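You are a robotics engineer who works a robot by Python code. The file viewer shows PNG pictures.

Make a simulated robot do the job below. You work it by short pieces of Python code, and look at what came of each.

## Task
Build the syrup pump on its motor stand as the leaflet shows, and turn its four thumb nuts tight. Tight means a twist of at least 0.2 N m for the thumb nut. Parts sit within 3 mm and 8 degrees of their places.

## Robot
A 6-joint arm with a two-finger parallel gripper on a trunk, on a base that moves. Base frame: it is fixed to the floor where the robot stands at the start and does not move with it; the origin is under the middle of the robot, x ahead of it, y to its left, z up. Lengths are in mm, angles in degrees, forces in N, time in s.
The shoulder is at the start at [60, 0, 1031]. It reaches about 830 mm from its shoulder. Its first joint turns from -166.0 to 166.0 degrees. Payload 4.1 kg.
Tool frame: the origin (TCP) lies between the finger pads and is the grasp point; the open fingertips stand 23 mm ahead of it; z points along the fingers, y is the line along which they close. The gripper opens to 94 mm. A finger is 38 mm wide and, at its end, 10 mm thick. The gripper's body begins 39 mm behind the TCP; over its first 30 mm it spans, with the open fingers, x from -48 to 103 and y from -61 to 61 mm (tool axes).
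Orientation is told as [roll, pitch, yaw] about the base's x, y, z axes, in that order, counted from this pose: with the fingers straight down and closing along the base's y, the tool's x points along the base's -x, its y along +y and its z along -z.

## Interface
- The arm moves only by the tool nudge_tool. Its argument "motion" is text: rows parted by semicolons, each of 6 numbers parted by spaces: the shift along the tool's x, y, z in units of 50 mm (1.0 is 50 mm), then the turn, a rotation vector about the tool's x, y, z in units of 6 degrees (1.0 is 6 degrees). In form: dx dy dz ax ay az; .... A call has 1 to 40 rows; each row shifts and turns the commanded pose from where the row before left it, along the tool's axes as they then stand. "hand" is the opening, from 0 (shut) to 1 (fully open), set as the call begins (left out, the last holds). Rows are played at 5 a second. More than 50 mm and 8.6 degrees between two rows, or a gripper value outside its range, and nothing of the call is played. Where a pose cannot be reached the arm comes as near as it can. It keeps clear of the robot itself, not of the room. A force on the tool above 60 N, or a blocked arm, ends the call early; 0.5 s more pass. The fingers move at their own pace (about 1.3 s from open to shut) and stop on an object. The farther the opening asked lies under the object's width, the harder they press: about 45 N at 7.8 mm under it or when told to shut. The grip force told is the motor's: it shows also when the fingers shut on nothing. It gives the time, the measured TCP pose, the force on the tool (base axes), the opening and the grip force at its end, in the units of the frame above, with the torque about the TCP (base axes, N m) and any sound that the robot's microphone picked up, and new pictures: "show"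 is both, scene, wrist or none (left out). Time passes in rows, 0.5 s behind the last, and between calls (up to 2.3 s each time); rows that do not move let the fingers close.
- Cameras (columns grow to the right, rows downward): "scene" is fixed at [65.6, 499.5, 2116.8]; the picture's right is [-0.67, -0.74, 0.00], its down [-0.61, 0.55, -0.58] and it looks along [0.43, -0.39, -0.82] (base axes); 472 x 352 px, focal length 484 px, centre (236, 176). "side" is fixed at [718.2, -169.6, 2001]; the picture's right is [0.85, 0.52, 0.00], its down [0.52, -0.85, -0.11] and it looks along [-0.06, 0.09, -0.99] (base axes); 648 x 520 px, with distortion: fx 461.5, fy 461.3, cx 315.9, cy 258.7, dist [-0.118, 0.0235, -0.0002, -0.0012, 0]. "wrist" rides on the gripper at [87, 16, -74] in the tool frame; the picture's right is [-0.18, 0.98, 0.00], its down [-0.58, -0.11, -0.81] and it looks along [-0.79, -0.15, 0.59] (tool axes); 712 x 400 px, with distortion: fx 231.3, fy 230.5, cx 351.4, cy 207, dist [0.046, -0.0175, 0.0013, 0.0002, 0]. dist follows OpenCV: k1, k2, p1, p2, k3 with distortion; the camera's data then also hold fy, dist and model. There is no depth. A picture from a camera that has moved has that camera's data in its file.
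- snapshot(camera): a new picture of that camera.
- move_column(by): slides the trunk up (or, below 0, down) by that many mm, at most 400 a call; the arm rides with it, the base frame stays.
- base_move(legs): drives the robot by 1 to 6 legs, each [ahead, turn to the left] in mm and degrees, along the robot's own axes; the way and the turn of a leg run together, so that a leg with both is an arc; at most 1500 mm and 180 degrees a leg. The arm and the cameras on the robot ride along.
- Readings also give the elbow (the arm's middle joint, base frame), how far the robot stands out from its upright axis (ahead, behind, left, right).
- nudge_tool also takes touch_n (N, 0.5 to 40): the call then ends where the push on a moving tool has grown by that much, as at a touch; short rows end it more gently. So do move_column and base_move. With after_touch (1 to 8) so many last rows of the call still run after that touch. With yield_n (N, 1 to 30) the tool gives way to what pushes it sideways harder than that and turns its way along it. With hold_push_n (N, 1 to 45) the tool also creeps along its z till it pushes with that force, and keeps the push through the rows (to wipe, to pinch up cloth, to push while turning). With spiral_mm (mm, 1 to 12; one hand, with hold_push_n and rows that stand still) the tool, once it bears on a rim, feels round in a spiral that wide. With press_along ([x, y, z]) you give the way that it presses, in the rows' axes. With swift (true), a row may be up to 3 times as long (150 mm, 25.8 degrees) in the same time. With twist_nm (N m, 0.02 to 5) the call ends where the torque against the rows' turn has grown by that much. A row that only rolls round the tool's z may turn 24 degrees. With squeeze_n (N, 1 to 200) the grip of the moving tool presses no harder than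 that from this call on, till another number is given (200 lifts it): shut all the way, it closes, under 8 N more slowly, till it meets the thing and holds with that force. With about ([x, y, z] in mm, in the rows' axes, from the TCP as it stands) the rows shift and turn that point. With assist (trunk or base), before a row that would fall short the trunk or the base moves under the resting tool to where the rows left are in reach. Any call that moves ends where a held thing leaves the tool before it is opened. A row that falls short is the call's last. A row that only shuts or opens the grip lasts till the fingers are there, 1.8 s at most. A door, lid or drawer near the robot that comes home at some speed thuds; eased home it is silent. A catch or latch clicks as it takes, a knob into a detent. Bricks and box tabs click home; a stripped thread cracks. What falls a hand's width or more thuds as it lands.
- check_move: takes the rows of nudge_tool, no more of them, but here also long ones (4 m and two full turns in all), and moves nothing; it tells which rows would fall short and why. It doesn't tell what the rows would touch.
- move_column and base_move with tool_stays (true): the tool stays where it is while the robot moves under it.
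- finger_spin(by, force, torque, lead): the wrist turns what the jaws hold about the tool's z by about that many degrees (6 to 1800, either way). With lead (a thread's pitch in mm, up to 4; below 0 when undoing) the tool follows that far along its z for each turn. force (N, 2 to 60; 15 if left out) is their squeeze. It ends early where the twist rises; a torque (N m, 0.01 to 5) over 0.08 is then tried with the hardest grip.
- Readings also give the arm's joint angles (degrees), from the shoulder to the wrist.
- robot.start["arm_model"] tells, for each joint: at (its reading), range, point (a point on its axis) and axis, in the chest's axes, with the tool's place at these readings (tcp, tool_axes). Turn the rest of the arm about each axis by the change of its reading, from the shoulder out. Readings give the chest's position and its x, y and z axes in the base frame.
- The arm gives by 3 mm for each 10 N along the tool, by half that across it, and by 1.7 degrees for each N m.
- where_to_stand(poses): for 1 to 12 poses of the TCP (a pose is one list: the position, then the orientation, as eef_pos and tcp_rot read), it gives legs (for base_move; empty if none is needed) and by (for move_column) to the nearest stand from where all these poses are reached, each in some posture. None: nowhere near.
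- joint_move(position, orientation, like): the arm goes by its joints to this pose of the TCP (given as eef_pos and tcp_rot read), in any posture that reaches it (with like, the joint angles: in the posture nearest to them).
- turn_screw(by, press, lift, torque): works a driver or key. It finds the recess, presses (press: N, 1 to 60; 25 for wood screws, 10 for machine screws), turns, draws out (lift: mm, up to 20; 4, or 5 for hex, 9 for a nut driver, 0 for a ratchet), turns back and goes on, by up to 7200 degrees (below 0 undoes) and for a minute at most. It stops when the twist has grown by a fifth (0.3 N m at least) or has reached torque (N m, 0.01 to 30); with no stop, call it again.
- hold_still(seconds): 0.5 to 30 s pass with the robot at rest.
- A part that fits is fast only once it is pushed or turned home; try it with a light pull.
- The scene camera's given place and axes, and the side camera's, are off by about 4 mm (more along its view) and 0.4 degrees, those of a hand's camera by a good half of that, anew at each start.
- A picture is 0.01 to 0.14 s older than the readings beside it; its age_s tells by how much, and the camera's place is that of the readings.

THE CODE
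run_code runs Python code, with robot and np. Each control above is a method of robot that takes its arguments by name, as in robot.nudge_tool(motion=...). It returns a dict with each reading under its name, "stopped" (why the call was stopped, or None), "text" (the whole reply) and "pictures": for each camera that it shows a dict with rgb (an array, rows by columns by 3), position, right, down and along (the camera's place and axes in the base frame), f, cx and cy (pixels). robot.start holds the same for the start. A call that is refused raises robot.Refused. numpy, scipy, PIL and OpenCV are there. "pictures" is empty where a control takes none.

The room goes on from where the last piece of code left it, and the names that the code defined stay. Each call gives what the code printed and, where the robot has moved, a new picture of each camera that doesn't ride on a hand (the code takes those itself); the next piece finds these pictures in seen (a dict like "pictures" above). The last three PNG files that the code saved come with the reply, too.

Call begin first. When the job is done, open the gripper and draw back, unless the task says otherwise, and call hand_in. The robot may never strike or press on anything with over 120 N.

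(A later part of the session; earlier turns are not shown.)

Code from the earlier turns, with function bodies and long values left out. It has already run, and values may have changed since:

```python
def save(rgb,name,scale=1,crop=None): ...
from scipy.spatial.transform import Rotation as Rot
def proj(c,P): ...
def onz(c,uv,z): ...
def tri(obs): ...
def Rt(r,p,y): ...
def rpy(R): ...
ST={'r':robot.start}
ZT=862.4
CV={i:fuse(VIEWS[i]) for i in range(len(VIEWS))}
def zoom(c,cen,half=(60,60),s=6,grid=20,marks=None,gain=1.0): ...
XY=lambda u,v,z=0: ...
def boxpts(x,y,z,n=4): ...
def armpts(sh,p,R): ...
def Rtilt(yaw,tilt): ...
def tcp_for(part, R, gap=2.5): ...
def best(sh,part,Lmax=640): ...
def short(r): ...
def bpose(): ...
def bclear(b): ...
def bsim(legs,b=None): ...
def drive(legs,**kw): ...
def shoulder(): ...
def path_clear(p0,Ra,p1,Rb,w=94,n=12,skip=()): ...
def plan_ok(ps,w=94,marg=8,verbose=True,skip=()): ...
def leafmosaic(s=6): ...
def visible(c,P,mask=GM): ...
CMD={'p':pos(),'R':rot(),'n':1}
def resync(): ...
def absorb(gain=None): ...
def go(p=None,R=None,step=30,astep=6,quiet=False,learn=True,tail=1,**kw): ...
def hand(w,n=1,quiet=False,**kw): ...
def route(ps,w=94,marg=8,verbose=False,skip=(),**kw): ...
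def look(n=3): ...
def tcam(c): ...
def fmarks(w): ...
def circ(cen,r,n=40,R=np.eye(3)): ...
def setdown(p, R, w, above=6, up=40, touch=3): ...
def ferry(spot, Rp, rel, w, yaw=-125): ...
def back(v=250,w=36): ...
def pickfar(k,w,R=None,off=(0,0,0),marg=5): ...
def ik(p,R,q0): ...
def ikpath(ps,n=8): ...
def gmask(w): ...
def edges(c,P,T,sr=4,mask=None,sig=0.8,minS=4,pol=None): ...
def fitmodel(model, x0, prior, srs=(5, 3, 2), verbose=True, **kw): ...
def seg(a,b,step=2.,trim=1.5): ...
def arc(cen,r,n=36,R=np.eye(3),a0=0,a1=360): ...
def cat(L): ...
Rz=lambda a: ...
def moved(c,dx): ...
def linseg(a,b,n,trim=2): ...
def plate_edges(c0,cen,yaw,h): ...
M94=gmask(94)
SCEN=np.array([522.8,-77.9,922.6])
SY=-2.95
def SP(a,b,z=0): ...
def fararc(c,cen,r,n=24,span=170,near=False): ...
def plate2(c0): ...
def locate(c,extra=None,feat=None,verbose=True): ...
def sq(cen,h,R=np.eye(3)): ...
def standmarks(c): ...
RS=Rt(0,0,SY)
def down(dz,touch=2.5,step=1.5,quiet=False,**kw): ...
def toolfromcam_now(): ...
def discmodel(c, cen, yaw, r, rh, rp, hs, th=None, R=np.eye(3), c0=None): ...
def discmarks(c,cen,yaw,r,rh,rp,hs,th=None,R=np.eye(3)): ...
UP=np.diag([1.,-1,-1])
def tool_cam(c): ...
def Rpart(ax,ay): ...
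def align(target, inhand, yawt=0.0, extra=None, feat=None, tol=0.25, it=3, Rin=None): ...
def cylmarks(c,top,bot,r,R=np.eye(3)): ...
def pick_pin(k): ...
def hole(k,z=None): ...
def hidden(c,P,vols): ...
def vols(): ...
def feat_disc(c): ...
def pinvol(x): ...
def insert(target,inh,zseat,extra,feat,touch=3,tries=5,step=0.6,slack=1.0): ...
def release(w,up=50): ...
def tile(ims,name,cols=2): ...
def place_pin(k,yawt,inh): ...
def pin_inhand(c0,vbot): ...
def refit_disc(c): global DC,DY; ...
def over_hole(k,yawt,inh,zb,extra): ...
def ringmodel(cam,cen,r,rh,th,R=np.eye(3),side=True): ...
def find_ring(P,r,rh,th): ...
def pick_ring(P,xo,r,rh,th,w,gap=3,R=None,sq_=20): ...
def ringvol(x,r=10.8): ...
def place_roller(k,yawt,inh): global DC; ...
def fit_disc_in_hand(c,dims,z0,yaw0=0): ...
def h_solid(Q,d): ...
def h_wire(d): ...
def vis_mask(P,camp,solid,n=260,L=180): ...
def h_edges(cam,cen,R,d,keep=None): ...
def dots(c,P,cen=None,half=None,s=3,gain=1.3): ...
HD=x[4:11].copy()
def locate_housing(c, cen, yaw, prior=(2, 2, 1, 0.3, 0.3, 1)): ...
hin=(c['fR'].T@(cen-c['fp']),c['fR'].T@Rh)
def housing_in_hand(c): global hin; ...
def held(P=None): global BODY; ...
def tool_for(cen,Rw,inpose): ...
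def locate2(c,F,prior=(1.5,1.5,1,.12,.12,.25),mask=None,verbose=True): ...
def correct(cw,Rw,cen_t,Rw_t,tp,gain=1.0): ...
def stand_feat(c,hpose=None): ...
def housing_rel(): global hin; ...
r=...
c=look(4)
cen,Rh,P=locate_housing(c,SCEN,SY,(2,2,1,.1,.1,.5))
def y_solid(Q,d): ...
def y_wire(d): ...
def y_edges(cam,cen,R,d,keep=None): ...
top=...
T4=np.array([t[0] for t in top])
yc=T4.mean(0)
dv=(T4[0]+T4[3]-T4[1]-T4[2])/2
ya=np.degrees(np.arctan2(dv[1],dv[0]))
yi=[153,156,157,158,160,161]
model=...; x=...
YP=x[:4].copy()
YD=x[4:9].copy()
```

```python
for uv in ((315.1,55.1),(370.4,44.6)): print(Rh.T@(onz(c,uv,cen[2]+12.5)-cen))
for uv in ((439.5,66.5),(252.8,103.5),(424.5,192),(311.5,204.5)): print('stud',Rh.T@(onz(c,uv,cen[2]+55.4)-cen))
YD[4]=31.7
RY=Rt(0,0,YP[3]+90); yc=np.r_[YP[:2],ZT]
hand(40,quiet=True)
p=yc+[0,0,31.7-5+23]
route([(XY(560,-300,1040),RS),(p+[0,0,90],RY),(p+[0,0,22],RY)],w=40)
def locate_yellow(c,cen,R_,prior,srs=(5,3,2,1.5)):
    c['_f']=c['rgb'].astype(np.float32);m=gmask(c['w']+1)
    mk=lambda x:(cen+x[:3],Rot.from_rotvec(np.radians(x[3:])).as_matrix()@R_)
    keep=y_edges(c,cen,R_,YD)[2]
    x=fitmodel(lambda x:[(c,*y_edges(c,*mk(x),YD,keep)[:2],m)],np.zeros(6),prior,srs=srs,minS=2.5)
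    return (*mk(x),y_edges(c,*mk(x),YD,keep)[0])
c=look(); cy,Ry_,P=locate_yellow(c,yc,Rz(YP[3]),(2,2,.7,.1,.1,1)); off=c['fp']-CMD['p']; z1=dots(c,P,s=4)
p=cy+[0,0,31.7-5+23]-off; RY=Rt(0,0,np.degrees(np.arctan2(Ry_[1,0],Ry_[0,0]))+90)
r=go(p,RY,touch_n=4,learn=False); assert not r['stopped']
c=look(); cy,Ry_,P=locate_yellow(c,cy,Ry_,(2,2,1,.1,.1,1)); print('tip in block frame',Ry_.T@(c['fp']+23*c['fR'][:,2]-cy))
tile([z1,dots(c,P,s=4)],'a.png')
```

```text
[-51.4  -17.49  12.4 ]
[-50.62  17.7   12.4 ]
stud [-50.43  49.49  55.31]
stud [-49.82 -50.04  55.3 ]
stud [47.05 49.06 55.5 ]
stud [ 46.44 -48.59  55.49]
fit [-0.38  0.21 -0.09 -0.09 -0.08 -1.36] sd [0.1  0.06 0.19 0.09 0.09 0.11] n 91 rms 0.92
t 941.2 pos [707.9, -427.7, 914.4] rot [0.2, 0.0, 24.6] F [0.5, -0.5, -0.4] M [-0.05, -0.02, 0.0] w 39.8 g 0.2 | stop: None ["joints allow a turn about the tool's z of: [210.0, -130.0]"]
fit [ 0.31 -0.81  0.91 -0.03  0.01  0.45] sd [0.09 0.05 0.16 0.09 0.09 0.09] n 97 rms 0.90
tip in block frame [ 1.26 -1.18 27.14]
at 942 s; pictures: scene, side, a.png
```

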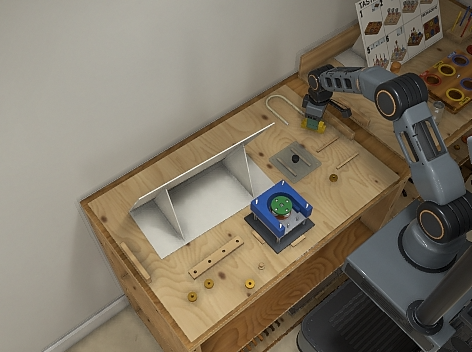

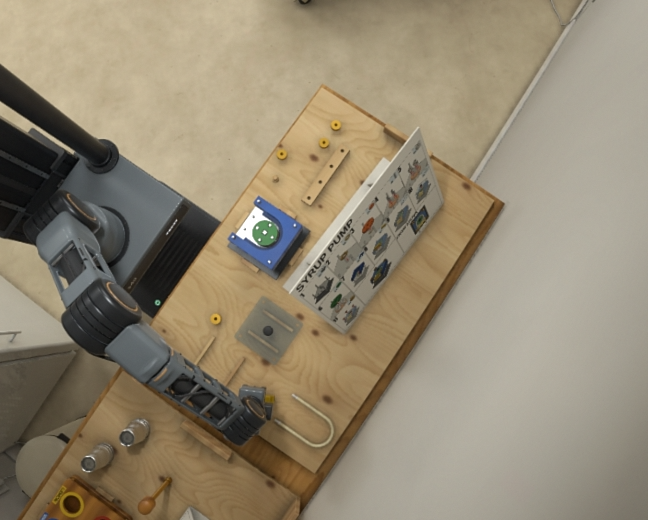

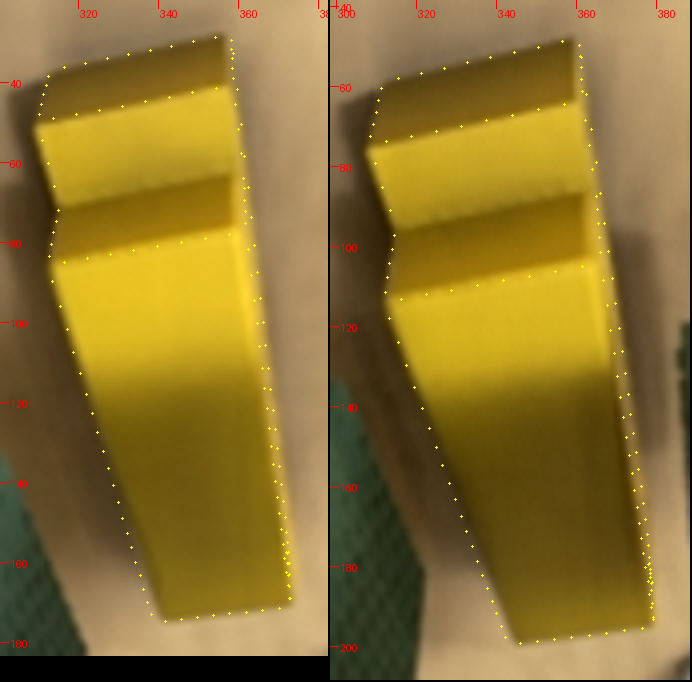

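```python
go(CMD['p']+Ry_@np.array([-1.0,0.8,-0.5]),Rt(0,0,25.6),learn=False,quiet=True)
r=hand(0,n=4,squeeze_n=30); c0=look(); print(c0['fp'][2]-ZT)
go(CMD['p']+[0,0,15],step=3,learn=False,quiet=True); go(CMD['p']+[0,0,75],quiet=True)
YN=UP@Rz(-90)
def yellow_in_hand(c,x0):
    t=tool_cam(c);m=gmask(c['w']+1)
    mk=lambda x:(np.array([x[0],0.15,x[1]]),Rot.from_rotvec([0,np.radians(x[2]),0]).as_matrix()@YN)
    P,T=y_wire(YD); keep=y_edges(t,*mk(x0),YD)[2]&(np.abs(T[:,0])>0.9)
    x=fitmodel(lambda x:[(t,*y_edges(t,*mk(x),YD,keep)[:2],m)],x0,[2,1,1],srs=(5,3,2,1.5),minS=2.5)
    return x,mk(x),dots(t,y_edges(t,*mk(x),YD)[0],s=4)
c=look(4); xy,yin,z=yellow_in_hand(c,np.array([0,c0['fp'][2]-ZT,0])); print(ST['r']['mean force']); save(z,'a.png')
```

```text
t 944.2 pos [708.2, -425.7, 912.9] rot [0.1, -0.1, 25.5] F [-0.7, 0.3, -0.3] M [-0.04, -0.02, -0.01] w 23.0 g 26.3 | stop: None ['mean force: [-0.24, -0.24, 0.08]', "joints allow a turn about the tool's z of: [210.0, -130.0]"]
50.351701697692874
fit [-0.93 50.33 -1.11] sd [0.11 0.19 0.12] n 27 rms 0.77
[-0.2, -0.26, -0.73]
at 948 s; pictures: scene, side, a.png
```

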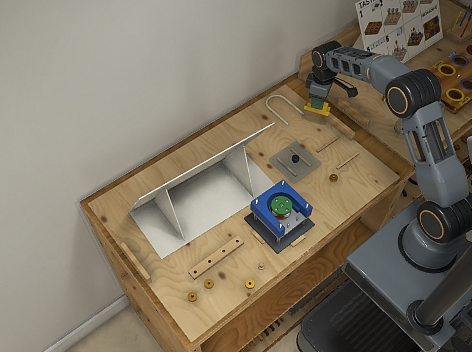

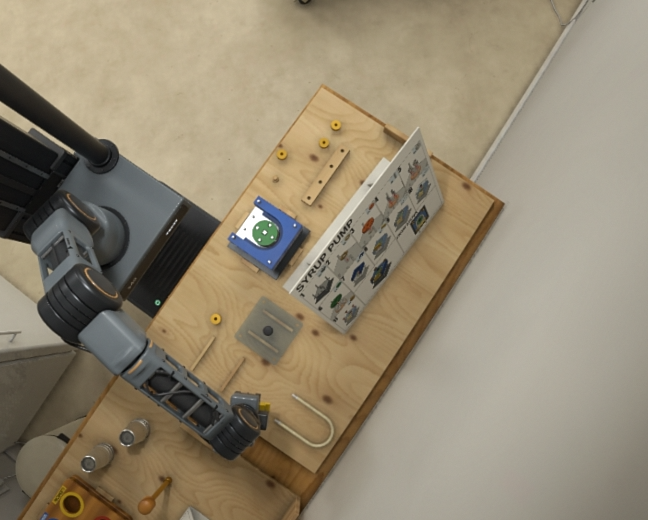

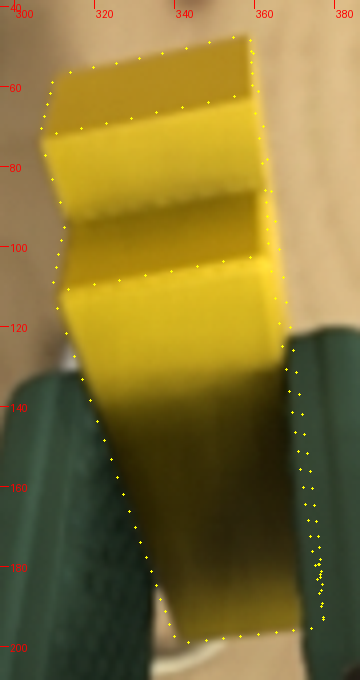

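```python
def yellow_in_hand(c,x0,pt=0.15):
    t=tool_cam(c);m=gmask(c['w']+1)
    mk=lambda x:(np.array([x[0],0.15,x[1]]),Rot.from_rotvec([0,np.radians(x[2]),0]).as_matrix()@YN)
    P,T=y_wire(YD); keep=y_edges(t,*mk(x0),YD)[2]&(np.abs(T[:,0])>0.9)
    x=fitmodel(lambda x:[(t,*y_edges(t,*mk(x),YD,keep)[:2],m)],x0,[2,.5,pt],srs=(5,3,2,1.5),minS=2.5)
    return x,mk(x),dots(t,y_edges(t,*mk(x),YD)[0],s=4)
xy,yin,z=yellow_in_hand(c,np.array([0,50.3,0]),0.05)
held(yin[0]+boxpts((-12,12),(-40,40),(0,32),3)@yin[1].T)
p1,R1=tool_for(SP(-50,0,72),Rz(SY),yin); print(rpy(R1))
route([(XY(560,-300,1048),Rt(0,0,50)),(p1,R1)],w=24,marg=8)
def cam_by_housing(c,occ=None,prior=(1,1,.7,.1,.1,.2)):
    P,T,k=h_edges(c,SCEN,Rz(SY),HD)
    vol=[np.vstack([circ(SP(0,0,z),31.5) for z in(3,37)])]+[np.vstack([circ(SP(a,b,z),3.6,8) for z in (38,56)]) for a in(-50,50) for b in(-50,50)]+(occ or [])
    k=~hidden(c,P,vol);P,T=P[k],T[k]
    d=locate2(c,(P,T),prior);return d,P
def yellow_rel():
    c=look(4);occ=[c['fp']+(yin[0]+boxpts((-12.5,12.5),(-l,l),z,2)@yin[1].T)@c['fR'].T for l,z in((41,(0,16.5)),(32,(16,32.5)))]
    d,P=cam_by_housing(c,occ);cw=d['fp']+d['fR']@yin[0];Rw=d['fR']@yin[1]
    print('block at',Rz(SY).T@(cw-SCEN),'rot',np.degrees(Rot.from_matrix(Rz(SY).T@Rw).as_rotvec()),'vis-fused',d['fp']-c['fp'],'F',ST['r']['mean force'])
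    return d,P,cw,Rw
go(p1-[0,0,28],R1,step=5,quiet=True)
d,P,cw,Rw=yellow_rel()
save(dots(d,np.vstack([P,y_edges(d,cw,Rw,YD)[0]]),(356,120),(230,120),4),'a.png')
```

```text
fit [-0.52 49.9   0.01] sd [0.09 0.19 0.05] n 21 rms 0.32
[  0.    -0.01 -92.95]
fit [-0.07  0.66 -0.98 -0.06  0.07  0.  ] sd [0.23 0.14 0.17 0.06 0.08 0.06] n 83 rms 0.40
block at [-50.93  -0.23  44.88] rot [-0.07  0.25 -0.04] vis-fused [-0.16  0.58 -0.86] F [0.48, -0.18, -0.34]
at 957 s; pictures: scene, side, a.png
```

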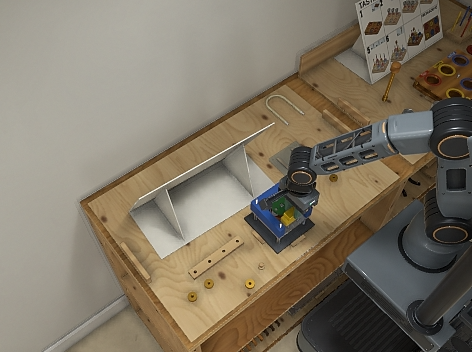

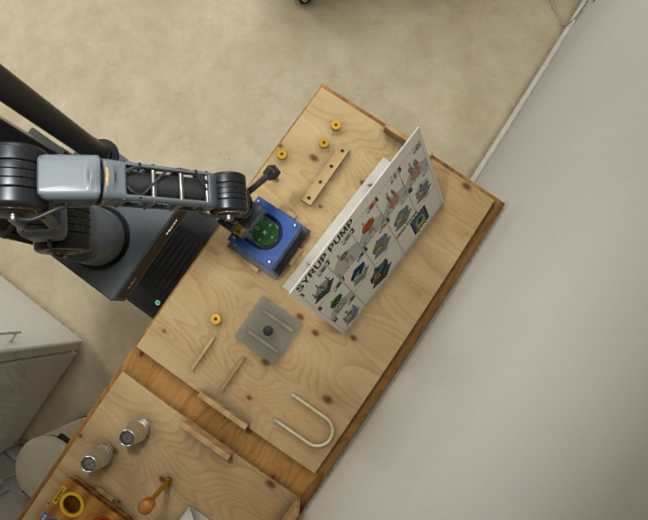

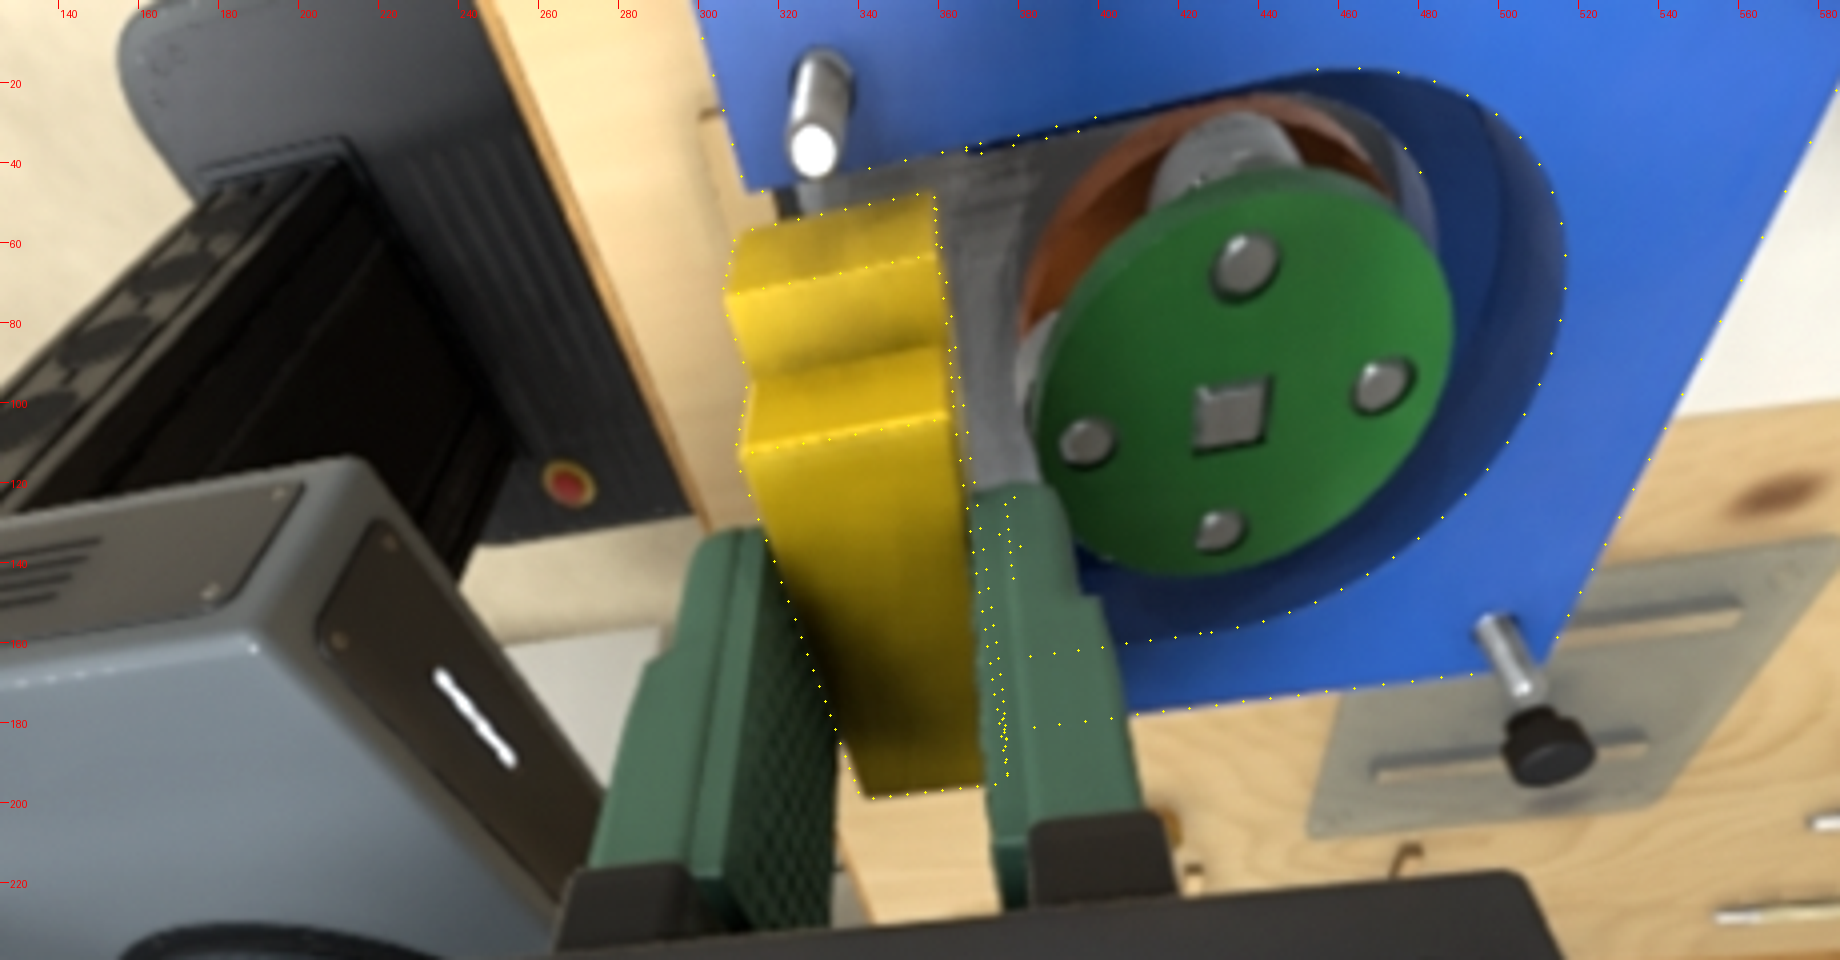

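```python
import inspect
d,P,cw,Rw=yellow_rel()
from PIL import Image
Image.fromarray(np.clip(d['rgb'],0,255).astype(np.uint8)).resize((1424,800),Image.BICUBIC).save('w.png')
```

```text
fit [-0.04  0.67 -0.94 -0.06  0.08  0.01] sd [0.23 0.14 0.18 0.06 0.08 0.06] n 83 rms 0.42
block at [-50.9   -0.16  44.97] rot [-0.06  0.26 -0.03] vis-fused [-0.13  0.59 -0.83] F [-0.05, -0.13, -0.36]
at 958 s; pictures: scene, side, w.png
```

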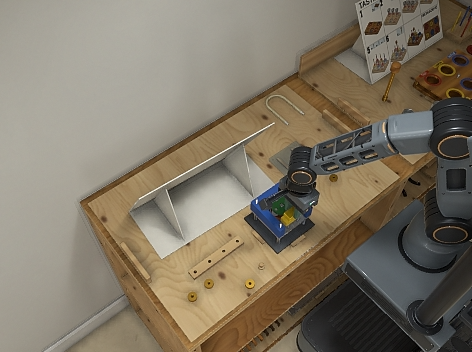

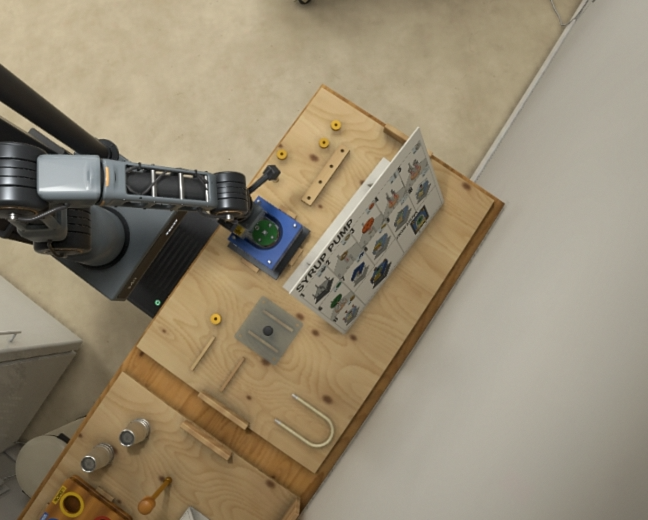

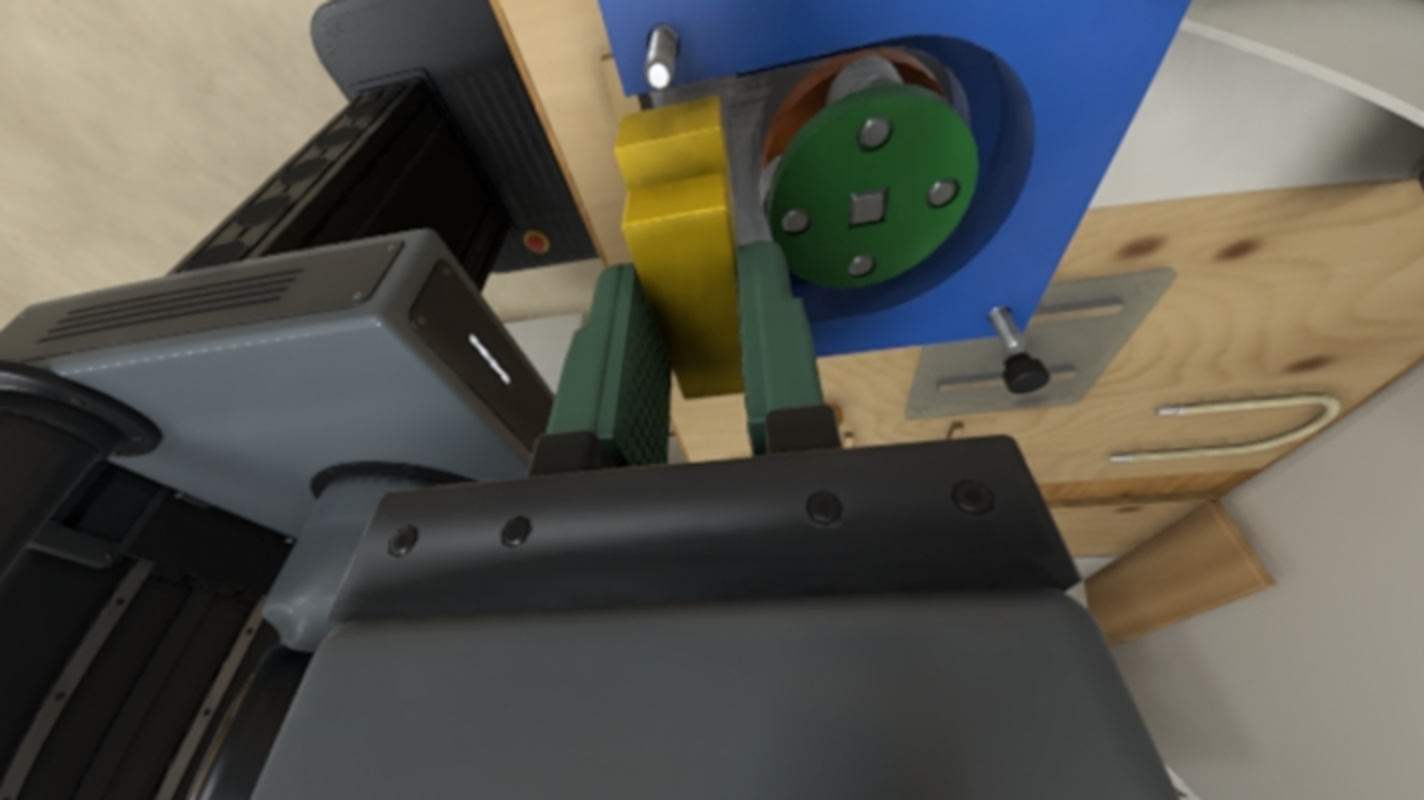

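```python
r=correct(cw,Rw,SP(-50.2,0,45),Rz(SY),d['fp'])
r=down(12,touch=2.5,step=1.5)
if not r['stopped']: r=down(16,touch=2.5,step=2)
d,P,cw,Rw=yellow_rel()
save(d['rgb'],'w.png',2)
```

```text
down free  z 1004.8 tip over plate 59.2 F [0.4, 0.3, 0.0] M [-0.03, 0.03, 0.01] w 23.0 []
down free  z 988.8 tip over plate 43.2 F [0.2, 0.3, -0.4] M [0.02, 0.0, 0.02] w 23.0 []
fit [ 0.15  0.38 -0.62 -0.06  0.01 -0.05] sd [0.18 0.09 0.13 0.05 0.07 0.05] n 83 rms 0.44
block at [-49.24   0.73  17.29] rot [ 0.04 -0.49  0.05] vis-fused [ 0.07  0.32 -0.53] F [-0.13, 0.14, -0.7]
at 963 s; pictures: scene, side, w.png
```

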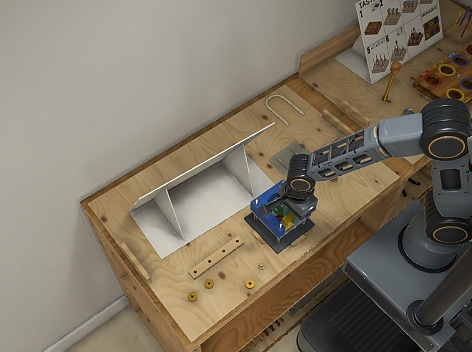

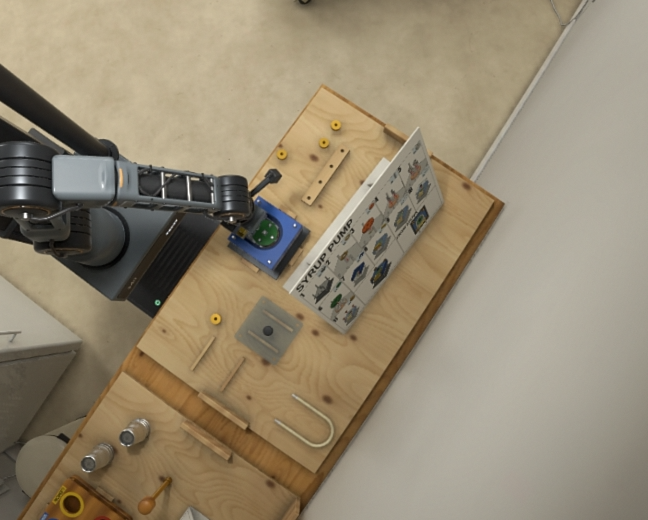

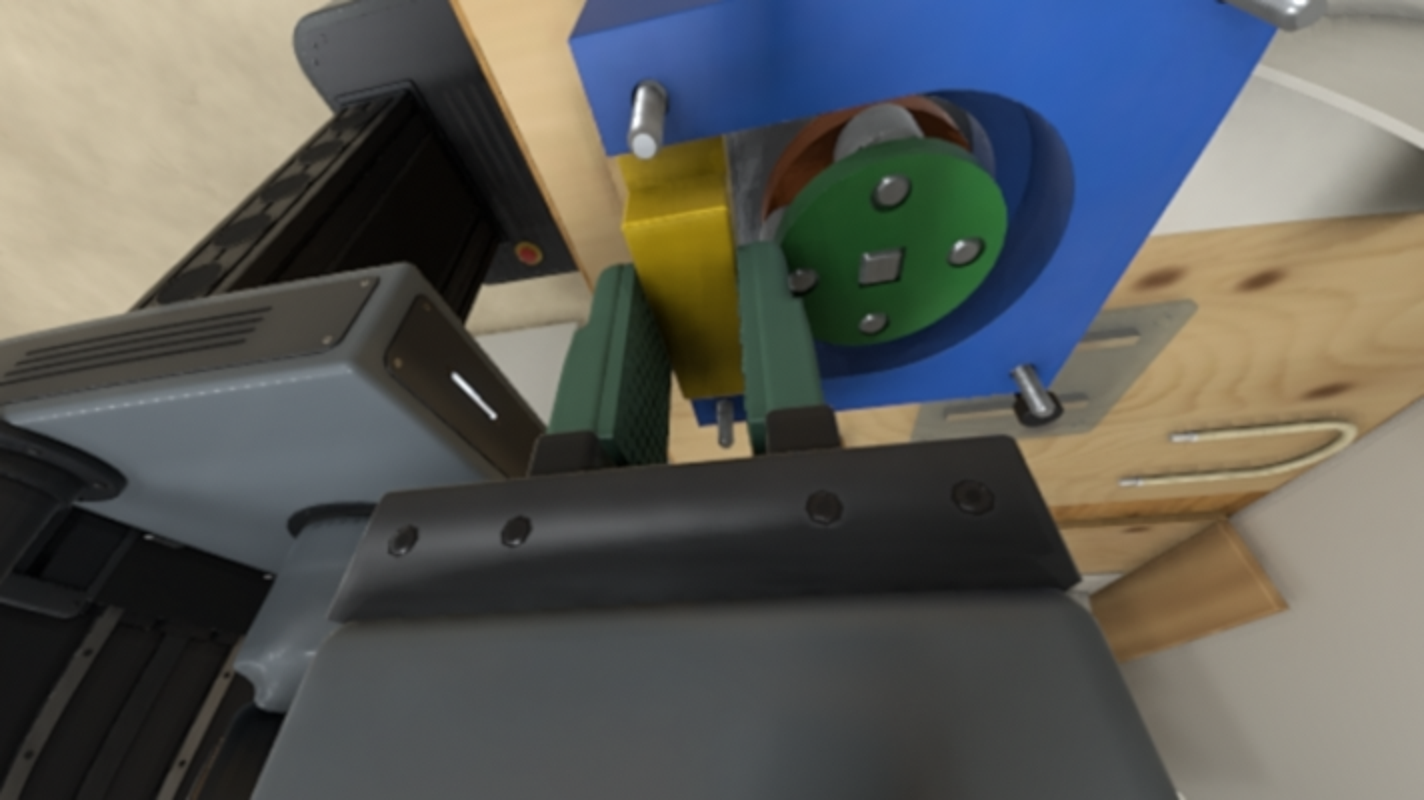

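```python
r=correct(cw,Rw,SP(-50.2,0,16),Rz(SY),d['fp'],gain=0.8)
d,P,cw,Rw=yellow_rel()
```

```text
fit [-0.66  0.42 -0.45 -0.11  0.02 -0.02] sd [0.18 0.09 0.13 0.05 0.07 0.05] n 85 rms 0.47
block at [-50.98   0.67  16.14] rot [-0.02  0.25  0.02] vis-fused [-0.71  0.29 -0.29] F [-0.3, 0.22, -0.62]
at 964 s; pictures: scene, side
```

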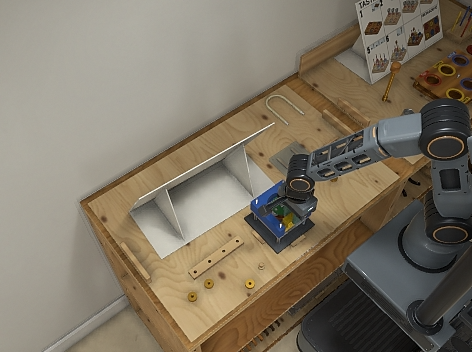

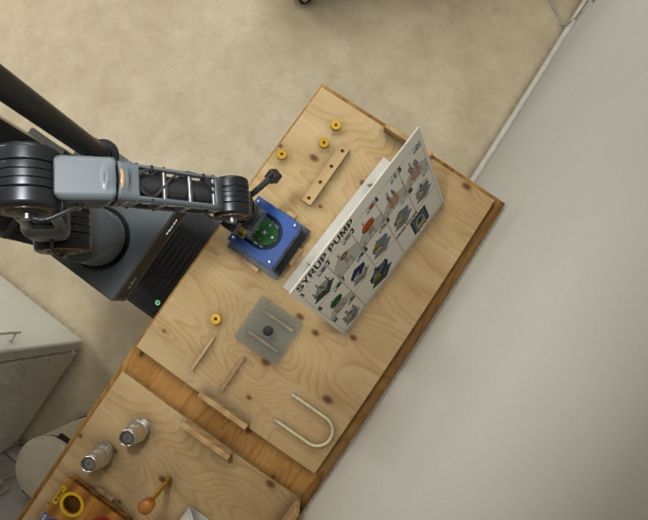

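```python
go(CMD['p']+Rz(SY)@np.array([0.4,-0.6,0]),quiet=True,learn=False)
r=down(6,touch=2.0,step=0.75)
d,P,cw,Rw=yellow_rel()
save(d['rgb'],'w.png',2)
```

```text
down free  z 981.8 tip over plate 36.2 F [0.3, 0.3, 0.0] M [0.01, 0.01, 0.01] w 23.0 []
fit [-0.28  0.11 -1.65 -0.09  0.03  0.01] sd [0.17 0.08 0.12 0.05 0.07 0.04] n 87 rms 0.49
block at [-50.09  -0.54   9.78] rot [-0.02  0.27  0.05] vis-fused [-0.3  -0.01 -1.51] F [0.38, 0.09, -0.37]
at 967 s; pictures: scene, side, w.png
```

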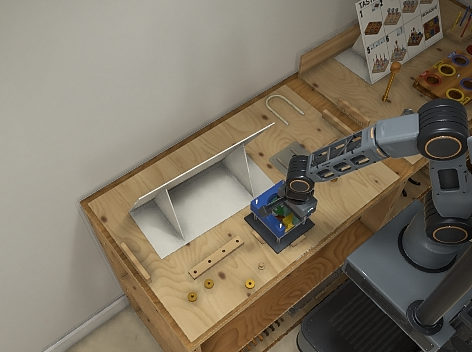

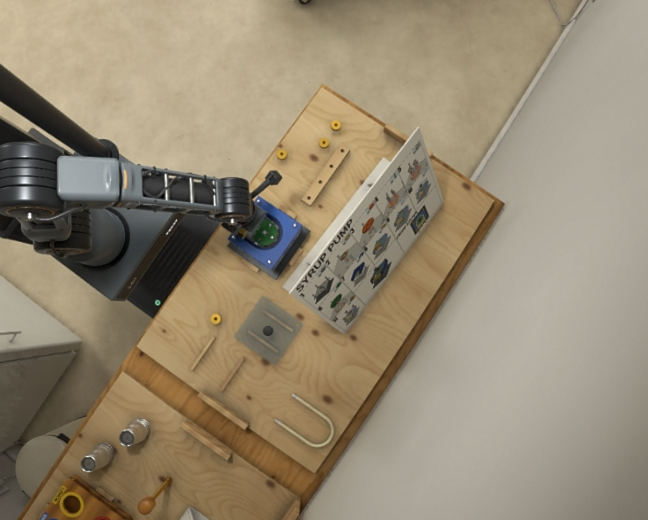

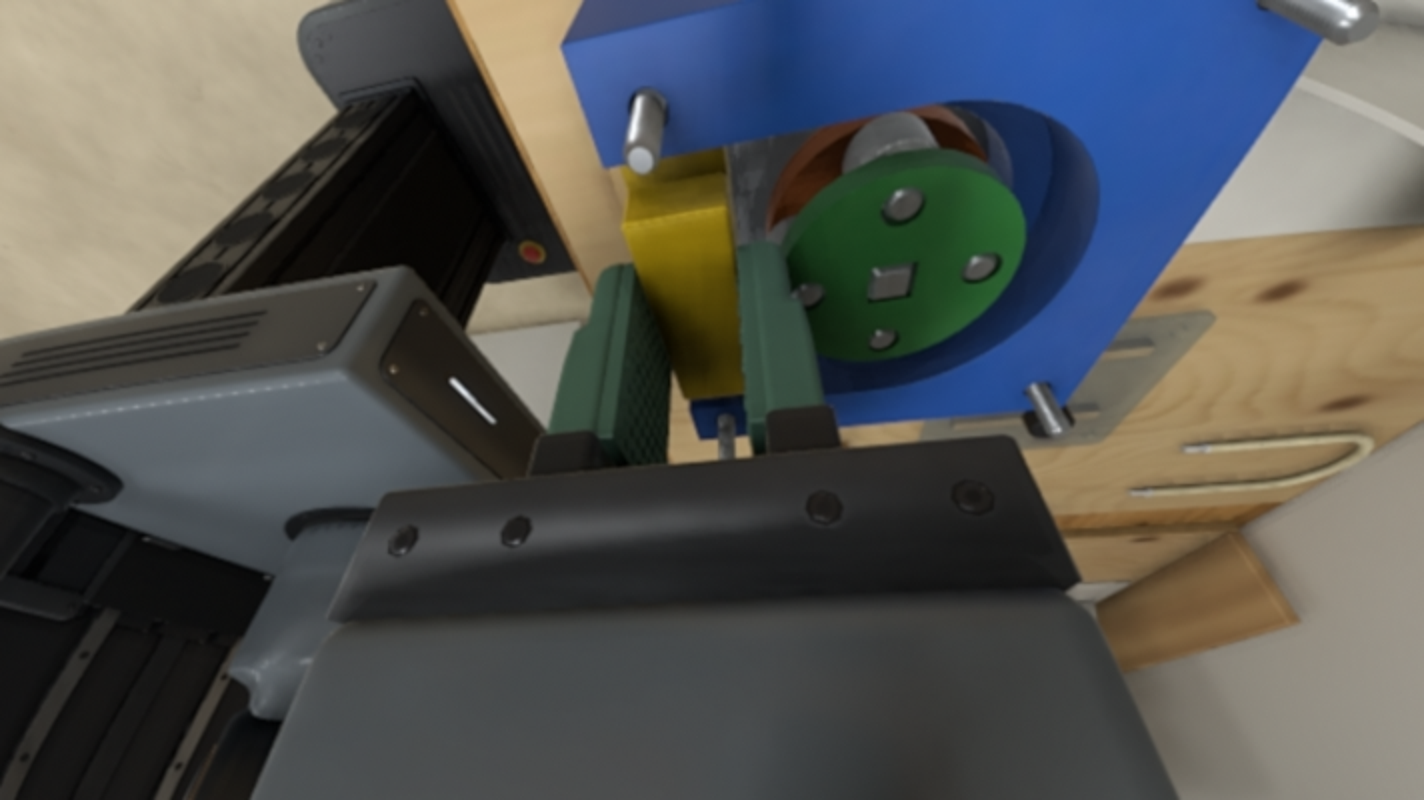

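```python
r=hand(27.5,n=3)
held()
c=look(3); a=c['rgb'].copy()
go(CMD['p']+[0,0,20],step=5,quiet=True,learn=False)
c=look(4)
d,P=cam_by_housing(c,[SP(0,0,0)+boxpts((-63,-37),(-41,41),(0,33),2)@Rz(SY).T])
def ybox(z0=0,a0=-50):
    L=[]
    for l,z in((YD[1],YD[2]),(YD[3],YD[4]),(YD[3],YD[2])):
        L.append(np.array([SP(a0+sa*YD[0],sb*l,z0+z) for sa,sb in((-1,-1),(-1,1),(1,1),(1,-1),(-1,-1))]))
    return L
def dens(P,n=10): return np.vstack([np.linspace(P[i],P[i+1],n) for i in range(len(P)-1)])
z=zoom(d,(350,130),(130,110),5,marks=[proj(d,dens(b)) for b in ybox()])
tile([np.array(Image.fromarray(a.clip(0,255).astype(np.uint8))),z],'w.png',2)
```

```text
t 967.8 pos [474.0, -75.3, 983.7] rot [-0.3, 0.1, -92.9] F [-0.6, 0.0, 0.1] M [-0.03, -0.06, 0.02] w 27.8 g 0.1 | stop: None ['mean force: [-0.24, 0.23, 0.03]', "joints allow a turn about the tool's z of: [40.0, -300.0]"]
fit [-0.97  0.28 -0.74 -0.08  0.09  0.09] sd [0.19 0.13 0.14 0.06 0.07 0.05] n 83 rms 0.40
at 970 s; pictures: scene, side, w.png
```

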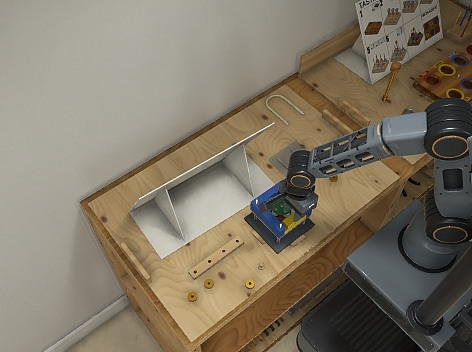

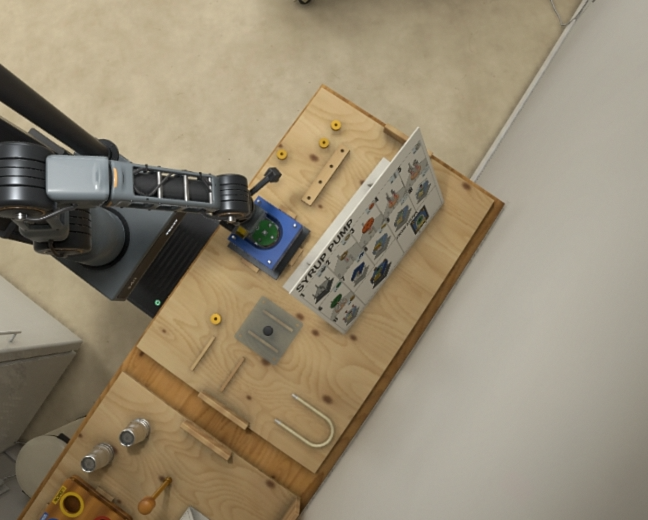

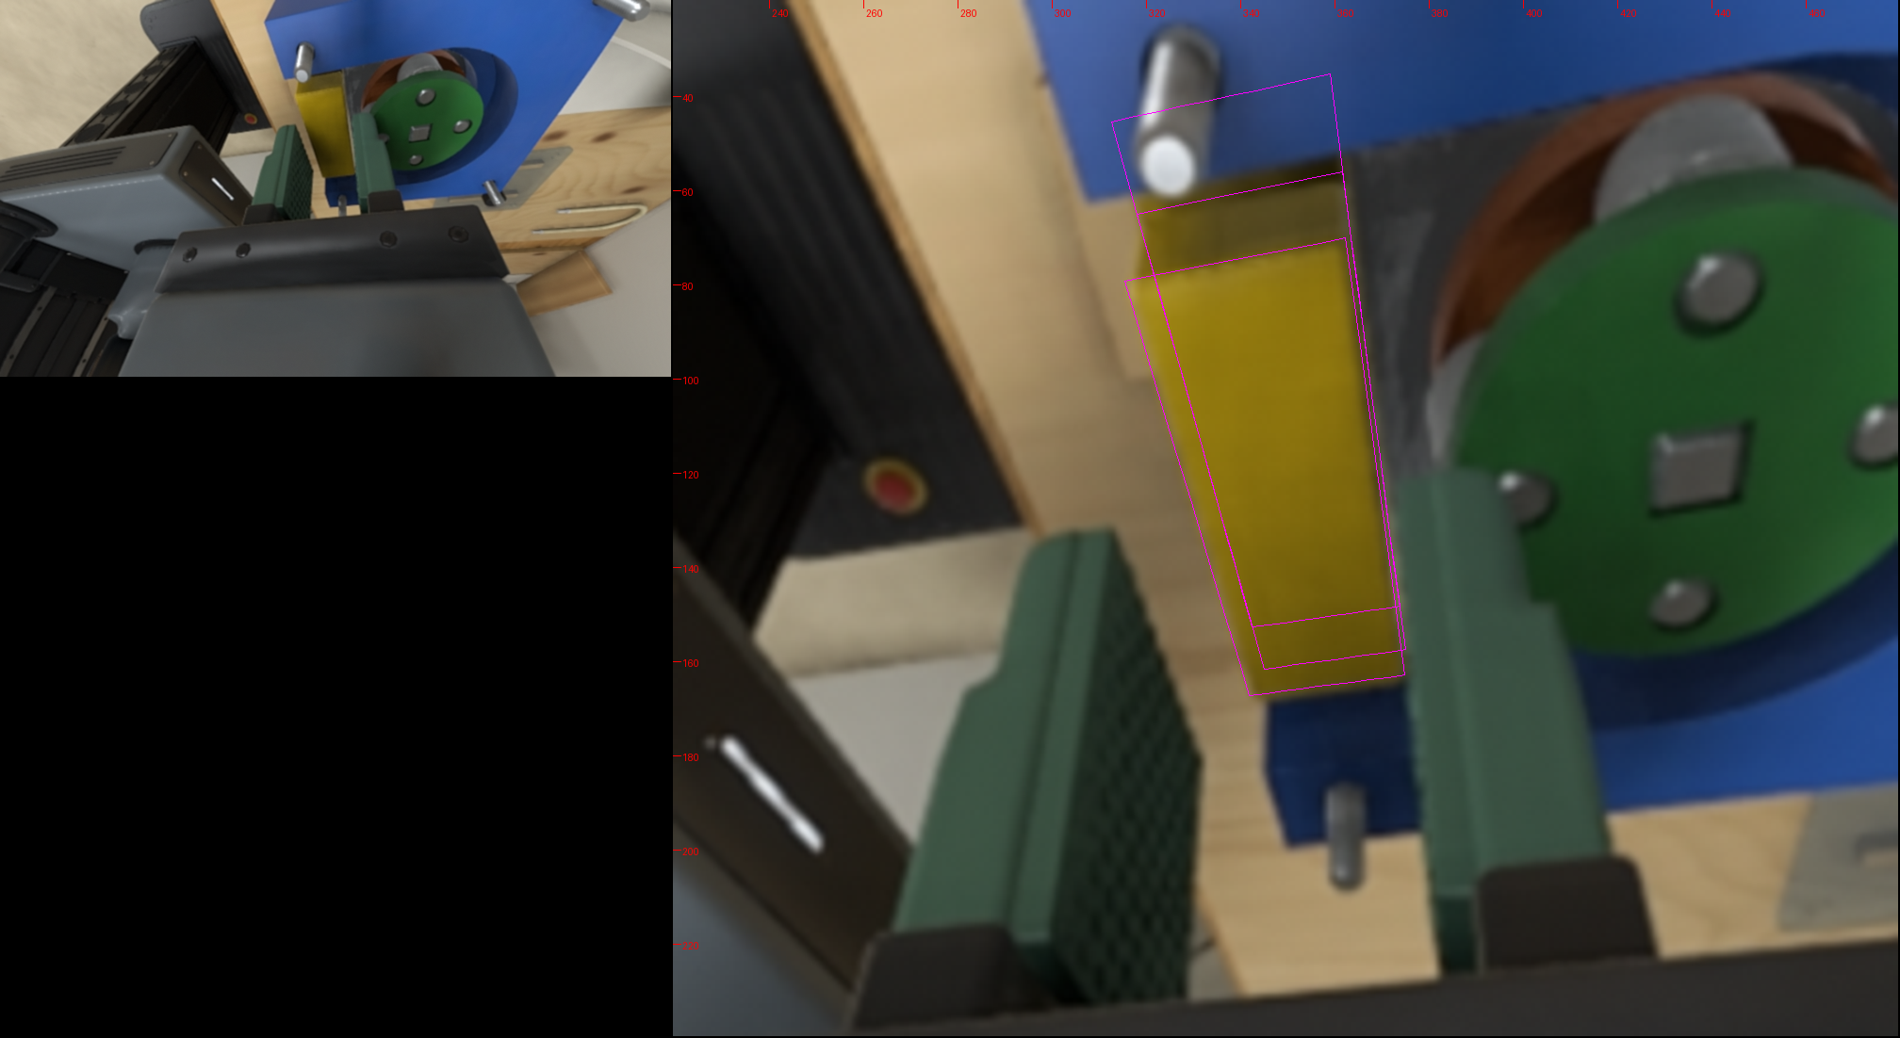

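```python
hand(1,n=2,quiet=True)
r=down(18,touch=3,step=3)
if not r['stopped']: r=down(10,touch=8,step=0.8)
c=look(3);print('tip over plate (fused)',c['fp'][2]-23-SCEN[2],ST['r']['mean force'])
go(CMD['p']+[0,0,15],step=5,quiet=True,learn=False)
go(np.r_[CMD['p'][:2],1040],quiet=True)
```

```text
down free  z 983.8 tip over plate 38.2 F [0.7, -0.5, -0.8] M [-0.03, 0.0, 0.02] w 0.1 []
down TOUCH  z 979.7 tip over plate 34.1 F [-0.5, -0.1, 0.0] M [0.01, 0.01, 0.0] w 0.1 []
tip over plate (fused) 34.10722678427055 [0.01, -0.05, 0.44]
at 979 s; pictures: scene, side
```

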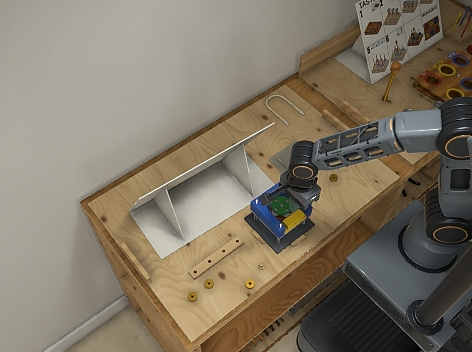

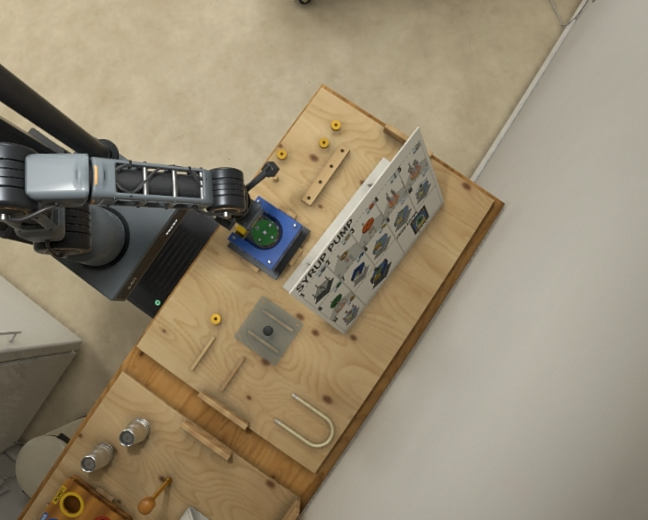

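```python
hand(94,quiet=True)
route([(SP(-110,0,115),RS),(SP(-110,0,25),RS)],w=94,verbose=True)
c=look(4)
d,P=cam_by_housing(c,[SP(0,0,0)+boxpts((-63,-37),(-41,41),(0,33),2)@Rz(SY).T])
print(d['fp']-c['fp'])
z=zoom(d,proj(d,SP(-62,0,15)),(130,70),7,marks=[proj(d,dens(b)) for b in ybox()],gain=1.3)
z2=zoom(d,proj(d,SP(-62,0,15)),(130,70),7,gain=1.3)
save(z,'w.png');save(z2,'w2.png')
```

```text
[ 413.  -72. 1038.] [ 0.  0. -3.] {'L': 388, 'leafG': 140, 'wallG': 439, 'tableB': 214, 'leafA': 153, 'wallA': 445, 'block': 364, 'stand': 36} 
[413. -72. 948.] [ 0.  0. -3.] {'L': 347, 'leafG': 199, 'wallG': 506, 'tableB': 124, 'leafA': 194, 'wallA': 501, 'block': 376, 'stand': 8} 
fit [-1.12 -0.24 -0.63 -0.08  0.05  0.18] sd [0.69 0.59 0.51 0.09 0.09 0.15] n 12 rms 0.56
[-1.13 -0.08 -0.68]
at 986 s; pictures: scene, side, w.png, w2.png
```

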